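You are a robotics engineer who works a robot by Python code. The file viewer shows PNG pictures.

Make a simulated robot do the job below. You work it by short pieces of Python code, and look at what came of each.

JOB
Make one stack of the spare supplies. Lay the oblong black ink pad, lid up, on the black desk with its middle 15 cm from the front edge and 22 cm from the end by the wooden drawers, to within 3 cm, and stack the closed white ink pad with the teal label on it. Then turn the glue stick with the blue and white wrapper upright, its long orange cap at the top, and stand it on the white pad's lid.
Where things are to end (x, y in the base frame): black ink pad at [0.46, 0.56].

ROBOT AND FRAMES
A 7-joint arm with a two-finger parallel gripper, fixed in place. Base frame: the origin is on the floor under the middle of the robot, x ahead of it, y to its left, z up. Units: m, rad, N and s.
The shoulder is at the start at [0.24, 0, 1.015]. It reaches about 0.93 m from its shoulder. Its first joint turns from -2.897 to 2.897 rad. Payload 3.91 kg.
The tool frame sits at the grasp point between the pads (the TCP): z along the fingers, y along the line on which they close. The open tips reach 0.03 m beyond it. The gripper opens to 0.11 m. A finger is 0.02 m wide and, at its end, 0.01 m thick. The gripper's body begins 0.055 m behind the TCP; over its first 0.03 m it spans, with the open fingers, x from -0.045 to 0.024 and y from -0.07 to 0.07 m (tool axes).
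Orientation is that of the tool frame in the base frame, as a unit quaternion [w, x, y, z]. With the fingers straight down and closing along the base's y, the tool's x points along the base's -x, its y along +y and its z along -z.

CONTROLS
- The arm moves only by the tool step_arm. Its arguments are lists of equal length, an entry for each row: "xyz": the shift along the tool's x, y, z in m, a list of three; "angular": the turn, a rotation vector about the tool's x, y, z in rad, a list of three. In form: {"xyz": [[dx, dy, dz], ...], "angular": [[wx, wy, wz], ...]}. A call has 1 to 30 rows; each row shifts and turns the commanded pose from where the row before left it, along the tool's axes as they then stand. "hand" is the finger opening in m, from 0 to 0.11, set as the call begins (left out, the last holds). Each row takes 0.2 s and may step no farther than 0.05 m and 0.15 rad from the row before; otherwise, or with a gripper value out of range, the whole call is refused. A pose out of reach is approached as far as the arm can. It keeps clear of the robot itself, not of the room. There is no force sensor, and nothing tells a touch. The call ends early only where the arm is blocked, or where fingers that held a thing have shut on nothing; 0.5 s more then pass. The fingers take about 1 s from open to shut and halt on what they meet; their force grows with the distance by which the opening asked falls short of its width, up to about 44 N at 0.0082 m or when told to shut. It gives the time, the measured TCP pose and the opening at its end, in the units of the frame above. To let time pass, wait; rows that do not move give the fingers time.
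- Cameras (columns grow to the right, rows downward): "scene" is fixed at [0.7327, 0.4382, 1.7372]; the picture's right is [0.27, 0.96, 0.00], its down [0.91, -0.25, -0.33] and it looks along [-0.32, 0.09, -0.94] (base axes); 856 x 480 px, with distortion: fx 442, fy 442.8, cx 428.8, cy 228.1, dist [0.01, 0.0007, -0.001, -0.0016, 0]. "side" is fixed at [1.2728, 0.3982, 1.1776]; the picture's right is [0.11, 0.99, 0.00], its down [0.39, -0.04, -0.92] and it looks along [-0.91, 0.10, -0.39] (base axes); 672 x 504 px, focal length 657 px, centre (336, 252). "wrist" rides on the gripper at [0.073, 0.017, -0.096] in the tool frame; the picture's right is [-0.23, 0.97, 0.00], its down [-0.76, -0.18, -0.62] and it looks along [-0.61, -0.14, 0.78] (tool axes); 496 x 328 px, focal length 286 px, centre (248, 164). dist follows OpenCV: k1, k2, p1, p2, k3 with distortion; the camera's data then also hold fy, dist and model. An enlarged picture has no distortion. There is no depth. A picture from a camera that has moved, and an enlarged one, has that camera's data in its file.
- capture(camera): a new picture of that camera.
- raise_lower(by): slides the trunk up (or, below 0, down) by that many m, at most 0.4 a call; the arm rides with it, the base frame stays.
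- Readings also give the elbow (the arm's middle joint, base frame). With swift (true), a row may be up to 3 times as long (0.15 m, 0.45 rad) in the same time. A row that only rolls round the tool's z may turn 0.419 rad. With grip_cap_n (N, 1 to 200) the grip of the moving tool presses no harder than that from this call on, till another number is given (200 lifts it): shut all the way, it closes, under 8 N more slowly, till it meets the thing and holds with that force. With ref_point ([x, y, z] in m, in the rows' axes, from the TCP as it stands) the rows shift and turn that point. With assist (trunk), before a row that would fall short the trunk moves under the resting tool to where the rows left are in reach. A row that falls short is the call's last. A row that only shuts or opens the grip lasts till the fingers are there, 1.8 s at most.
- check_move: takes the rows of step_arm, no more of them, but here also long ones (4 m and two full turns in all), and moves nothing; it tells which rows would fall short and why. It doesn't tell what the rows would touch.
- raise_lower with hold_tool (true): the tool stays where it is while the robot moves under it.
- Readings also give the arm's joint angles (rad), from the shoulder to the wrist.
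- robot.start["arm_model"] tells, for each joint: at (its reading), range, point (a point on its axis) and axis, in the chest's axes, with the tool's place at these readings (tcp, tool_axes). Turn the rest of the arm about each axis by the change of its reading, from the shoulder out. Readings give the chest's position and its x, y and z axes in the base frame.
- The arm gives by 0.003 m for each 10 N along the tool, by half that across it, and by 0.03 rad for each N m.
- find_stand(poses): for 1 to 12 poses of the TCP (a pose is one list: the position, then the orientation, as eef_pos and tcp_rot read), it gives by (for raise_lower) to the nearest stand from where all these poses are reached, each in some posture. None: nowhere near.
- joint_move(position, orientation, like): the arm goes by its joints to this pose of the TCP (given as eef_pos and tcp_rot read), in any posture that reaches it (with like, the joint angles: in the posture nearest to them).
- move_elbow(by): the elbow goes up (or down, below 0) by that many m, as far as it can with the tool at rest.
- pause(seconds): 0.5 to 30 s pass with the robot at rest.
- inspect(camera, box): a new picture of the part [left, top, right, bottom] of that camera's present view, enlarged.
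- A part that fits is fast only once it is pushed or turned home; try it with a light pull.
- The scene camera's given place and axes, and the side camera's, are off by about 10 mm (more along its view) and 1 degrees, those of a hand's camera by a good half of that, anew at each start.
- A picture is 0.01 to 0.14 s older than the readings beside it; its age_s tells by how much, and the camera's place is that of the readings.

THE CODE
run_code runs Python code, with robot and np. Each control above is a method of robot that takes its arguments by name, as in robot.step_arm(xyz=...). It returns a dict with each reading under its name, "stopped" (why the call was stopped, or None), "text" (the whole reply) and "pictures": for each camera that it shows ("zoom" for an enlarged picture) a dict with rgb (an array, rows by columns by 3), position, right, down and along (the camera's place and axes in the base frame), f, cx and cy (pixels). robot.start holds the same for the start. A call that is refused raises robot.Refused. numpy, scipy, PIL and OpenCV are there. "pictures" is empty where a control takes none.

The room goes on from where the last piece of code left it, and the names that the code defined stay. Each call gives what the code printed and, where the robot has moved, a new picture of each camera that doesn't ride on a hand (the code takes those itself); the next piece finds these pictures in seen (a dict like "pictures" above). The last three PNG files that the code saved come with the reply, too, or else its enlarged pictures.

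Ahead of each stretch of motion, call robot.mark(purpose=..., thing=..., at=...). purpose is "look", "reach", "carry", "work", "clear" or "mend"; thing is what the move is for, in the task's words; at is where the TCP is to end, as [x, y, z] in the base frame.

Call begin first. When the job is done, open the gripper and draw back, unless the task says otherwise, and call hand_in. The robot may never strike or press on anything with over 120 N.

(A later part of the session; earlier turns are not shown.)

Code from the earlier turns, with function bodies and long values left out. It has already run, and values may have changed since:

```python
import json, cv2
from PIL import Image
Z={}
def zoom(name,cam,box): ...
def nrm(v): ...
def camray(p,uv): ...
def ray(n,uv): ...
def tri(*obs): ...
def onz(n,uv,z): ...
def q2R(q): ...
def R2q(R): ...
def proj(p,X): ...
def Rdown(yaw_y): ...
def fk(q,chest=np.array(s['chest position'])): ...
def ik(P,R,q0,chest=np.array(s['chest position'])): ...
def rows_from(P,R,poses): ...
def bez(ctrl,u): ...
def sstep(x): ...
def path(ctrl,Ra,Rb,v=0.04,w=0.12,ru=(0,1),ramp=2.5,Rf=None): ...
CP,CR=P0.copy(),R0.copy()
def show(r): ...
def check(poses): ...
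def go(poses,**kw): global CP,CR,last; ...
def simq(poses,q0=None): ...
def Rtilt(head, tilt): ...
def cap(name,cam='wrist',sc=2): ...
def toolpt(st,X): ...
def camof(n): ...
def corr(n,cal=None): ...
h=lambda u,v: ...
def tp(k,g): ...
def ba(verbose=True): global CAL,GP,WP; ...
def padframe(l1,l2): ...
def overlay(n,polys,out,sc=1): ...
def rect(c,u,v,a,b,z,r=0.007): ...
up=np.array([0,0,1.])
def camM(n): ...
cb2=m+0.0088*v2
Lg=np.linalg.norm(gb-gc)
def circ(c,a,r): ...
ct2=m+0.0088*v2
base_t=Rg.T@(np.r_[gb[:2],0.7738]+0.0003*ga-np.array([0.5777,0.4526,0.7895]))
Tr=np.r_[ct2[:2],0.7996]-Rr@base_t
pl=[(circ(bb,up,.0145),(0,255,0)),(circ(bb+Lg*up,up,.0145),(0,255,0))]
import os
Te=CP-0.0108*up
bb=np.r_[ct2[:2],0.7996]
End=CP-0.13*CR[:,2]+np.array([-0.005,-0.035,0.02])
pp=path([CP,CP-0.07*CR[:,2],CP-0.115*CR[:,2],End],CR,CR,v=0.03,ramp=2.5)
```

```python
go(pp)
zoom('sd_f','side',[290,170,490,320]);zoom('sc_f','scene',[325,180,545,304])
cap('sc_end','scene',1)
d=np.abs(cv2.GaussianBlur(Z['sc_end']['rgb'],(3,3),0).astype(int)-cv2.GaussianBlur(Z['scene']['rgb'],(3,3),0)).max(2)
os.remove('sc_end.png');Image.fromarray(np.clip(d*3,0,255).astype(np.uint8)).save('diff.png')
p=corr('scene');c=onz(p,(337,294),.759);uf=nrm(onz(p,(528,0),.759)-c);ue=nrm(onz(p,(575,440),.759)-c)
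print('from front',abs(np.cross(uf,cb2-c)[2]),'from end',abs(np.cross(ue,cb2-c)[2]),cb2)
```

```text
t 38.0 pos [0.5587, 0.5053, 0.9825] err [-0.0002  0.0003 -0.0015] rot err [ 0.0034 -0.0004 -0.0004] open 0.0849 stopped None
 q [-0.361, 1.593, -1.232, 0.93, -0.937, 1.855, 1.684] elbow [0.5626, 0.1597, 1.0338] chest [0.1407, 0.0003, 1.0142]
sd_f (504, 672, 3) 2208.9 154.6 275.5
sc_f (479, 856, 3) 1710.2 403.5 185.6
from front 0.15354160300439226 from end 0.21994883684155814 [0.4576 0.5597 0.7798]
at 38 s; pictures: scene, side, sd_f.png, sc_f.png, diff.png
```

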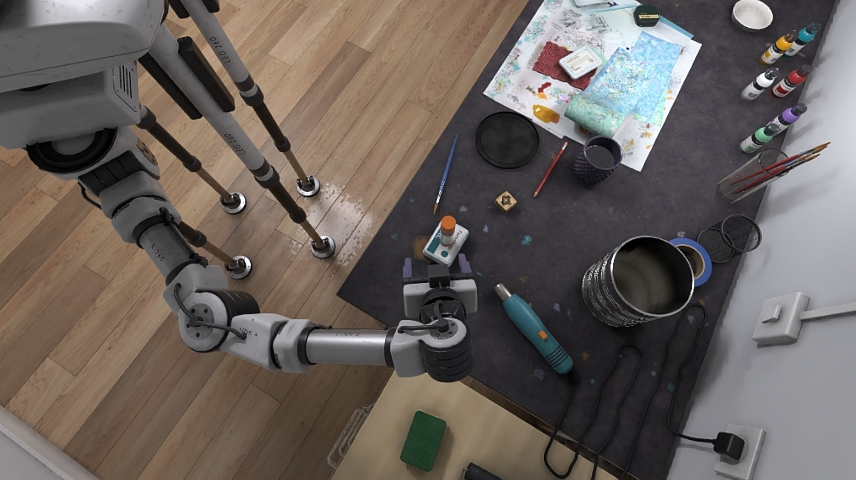

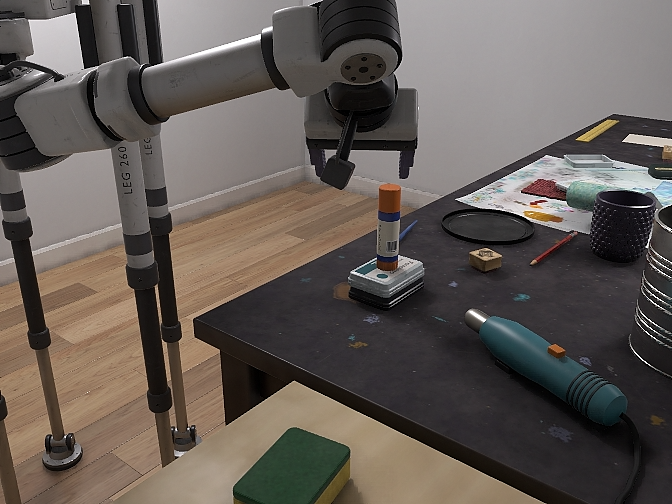

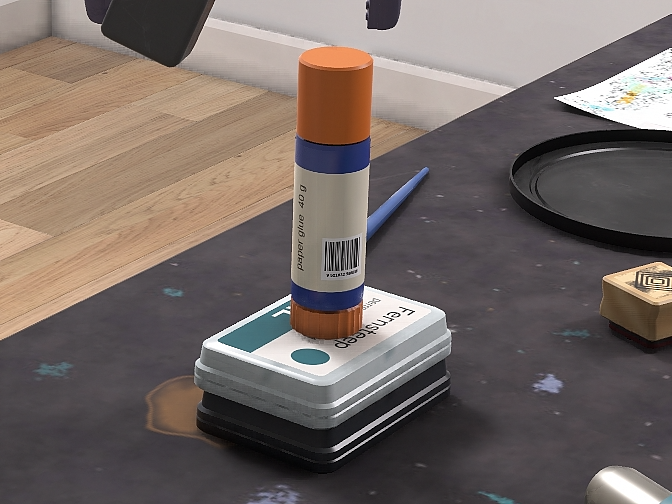

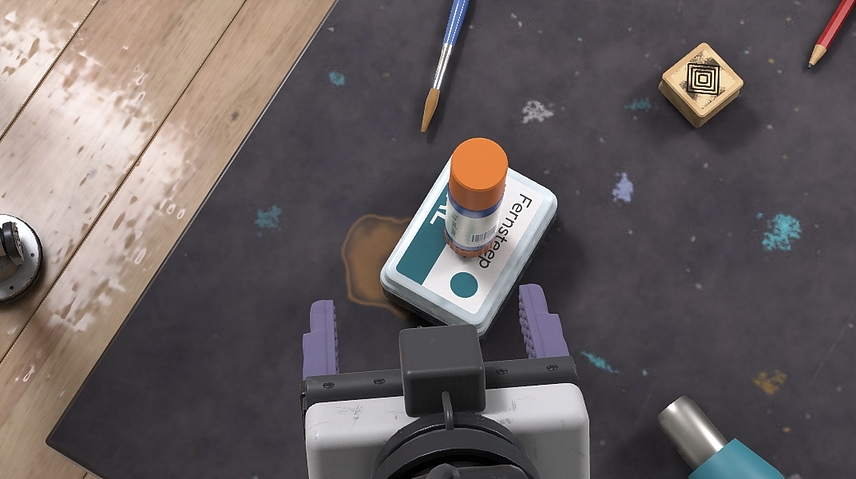

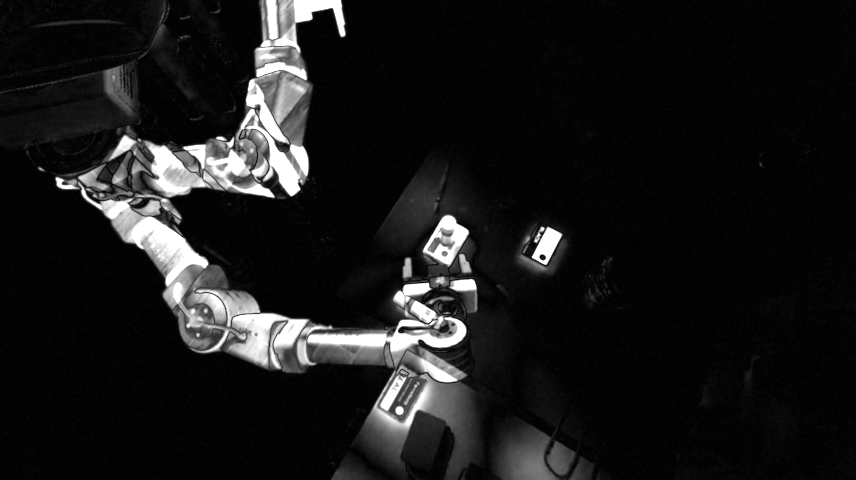

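Request:
hand_in()

```text
Handed in.
```

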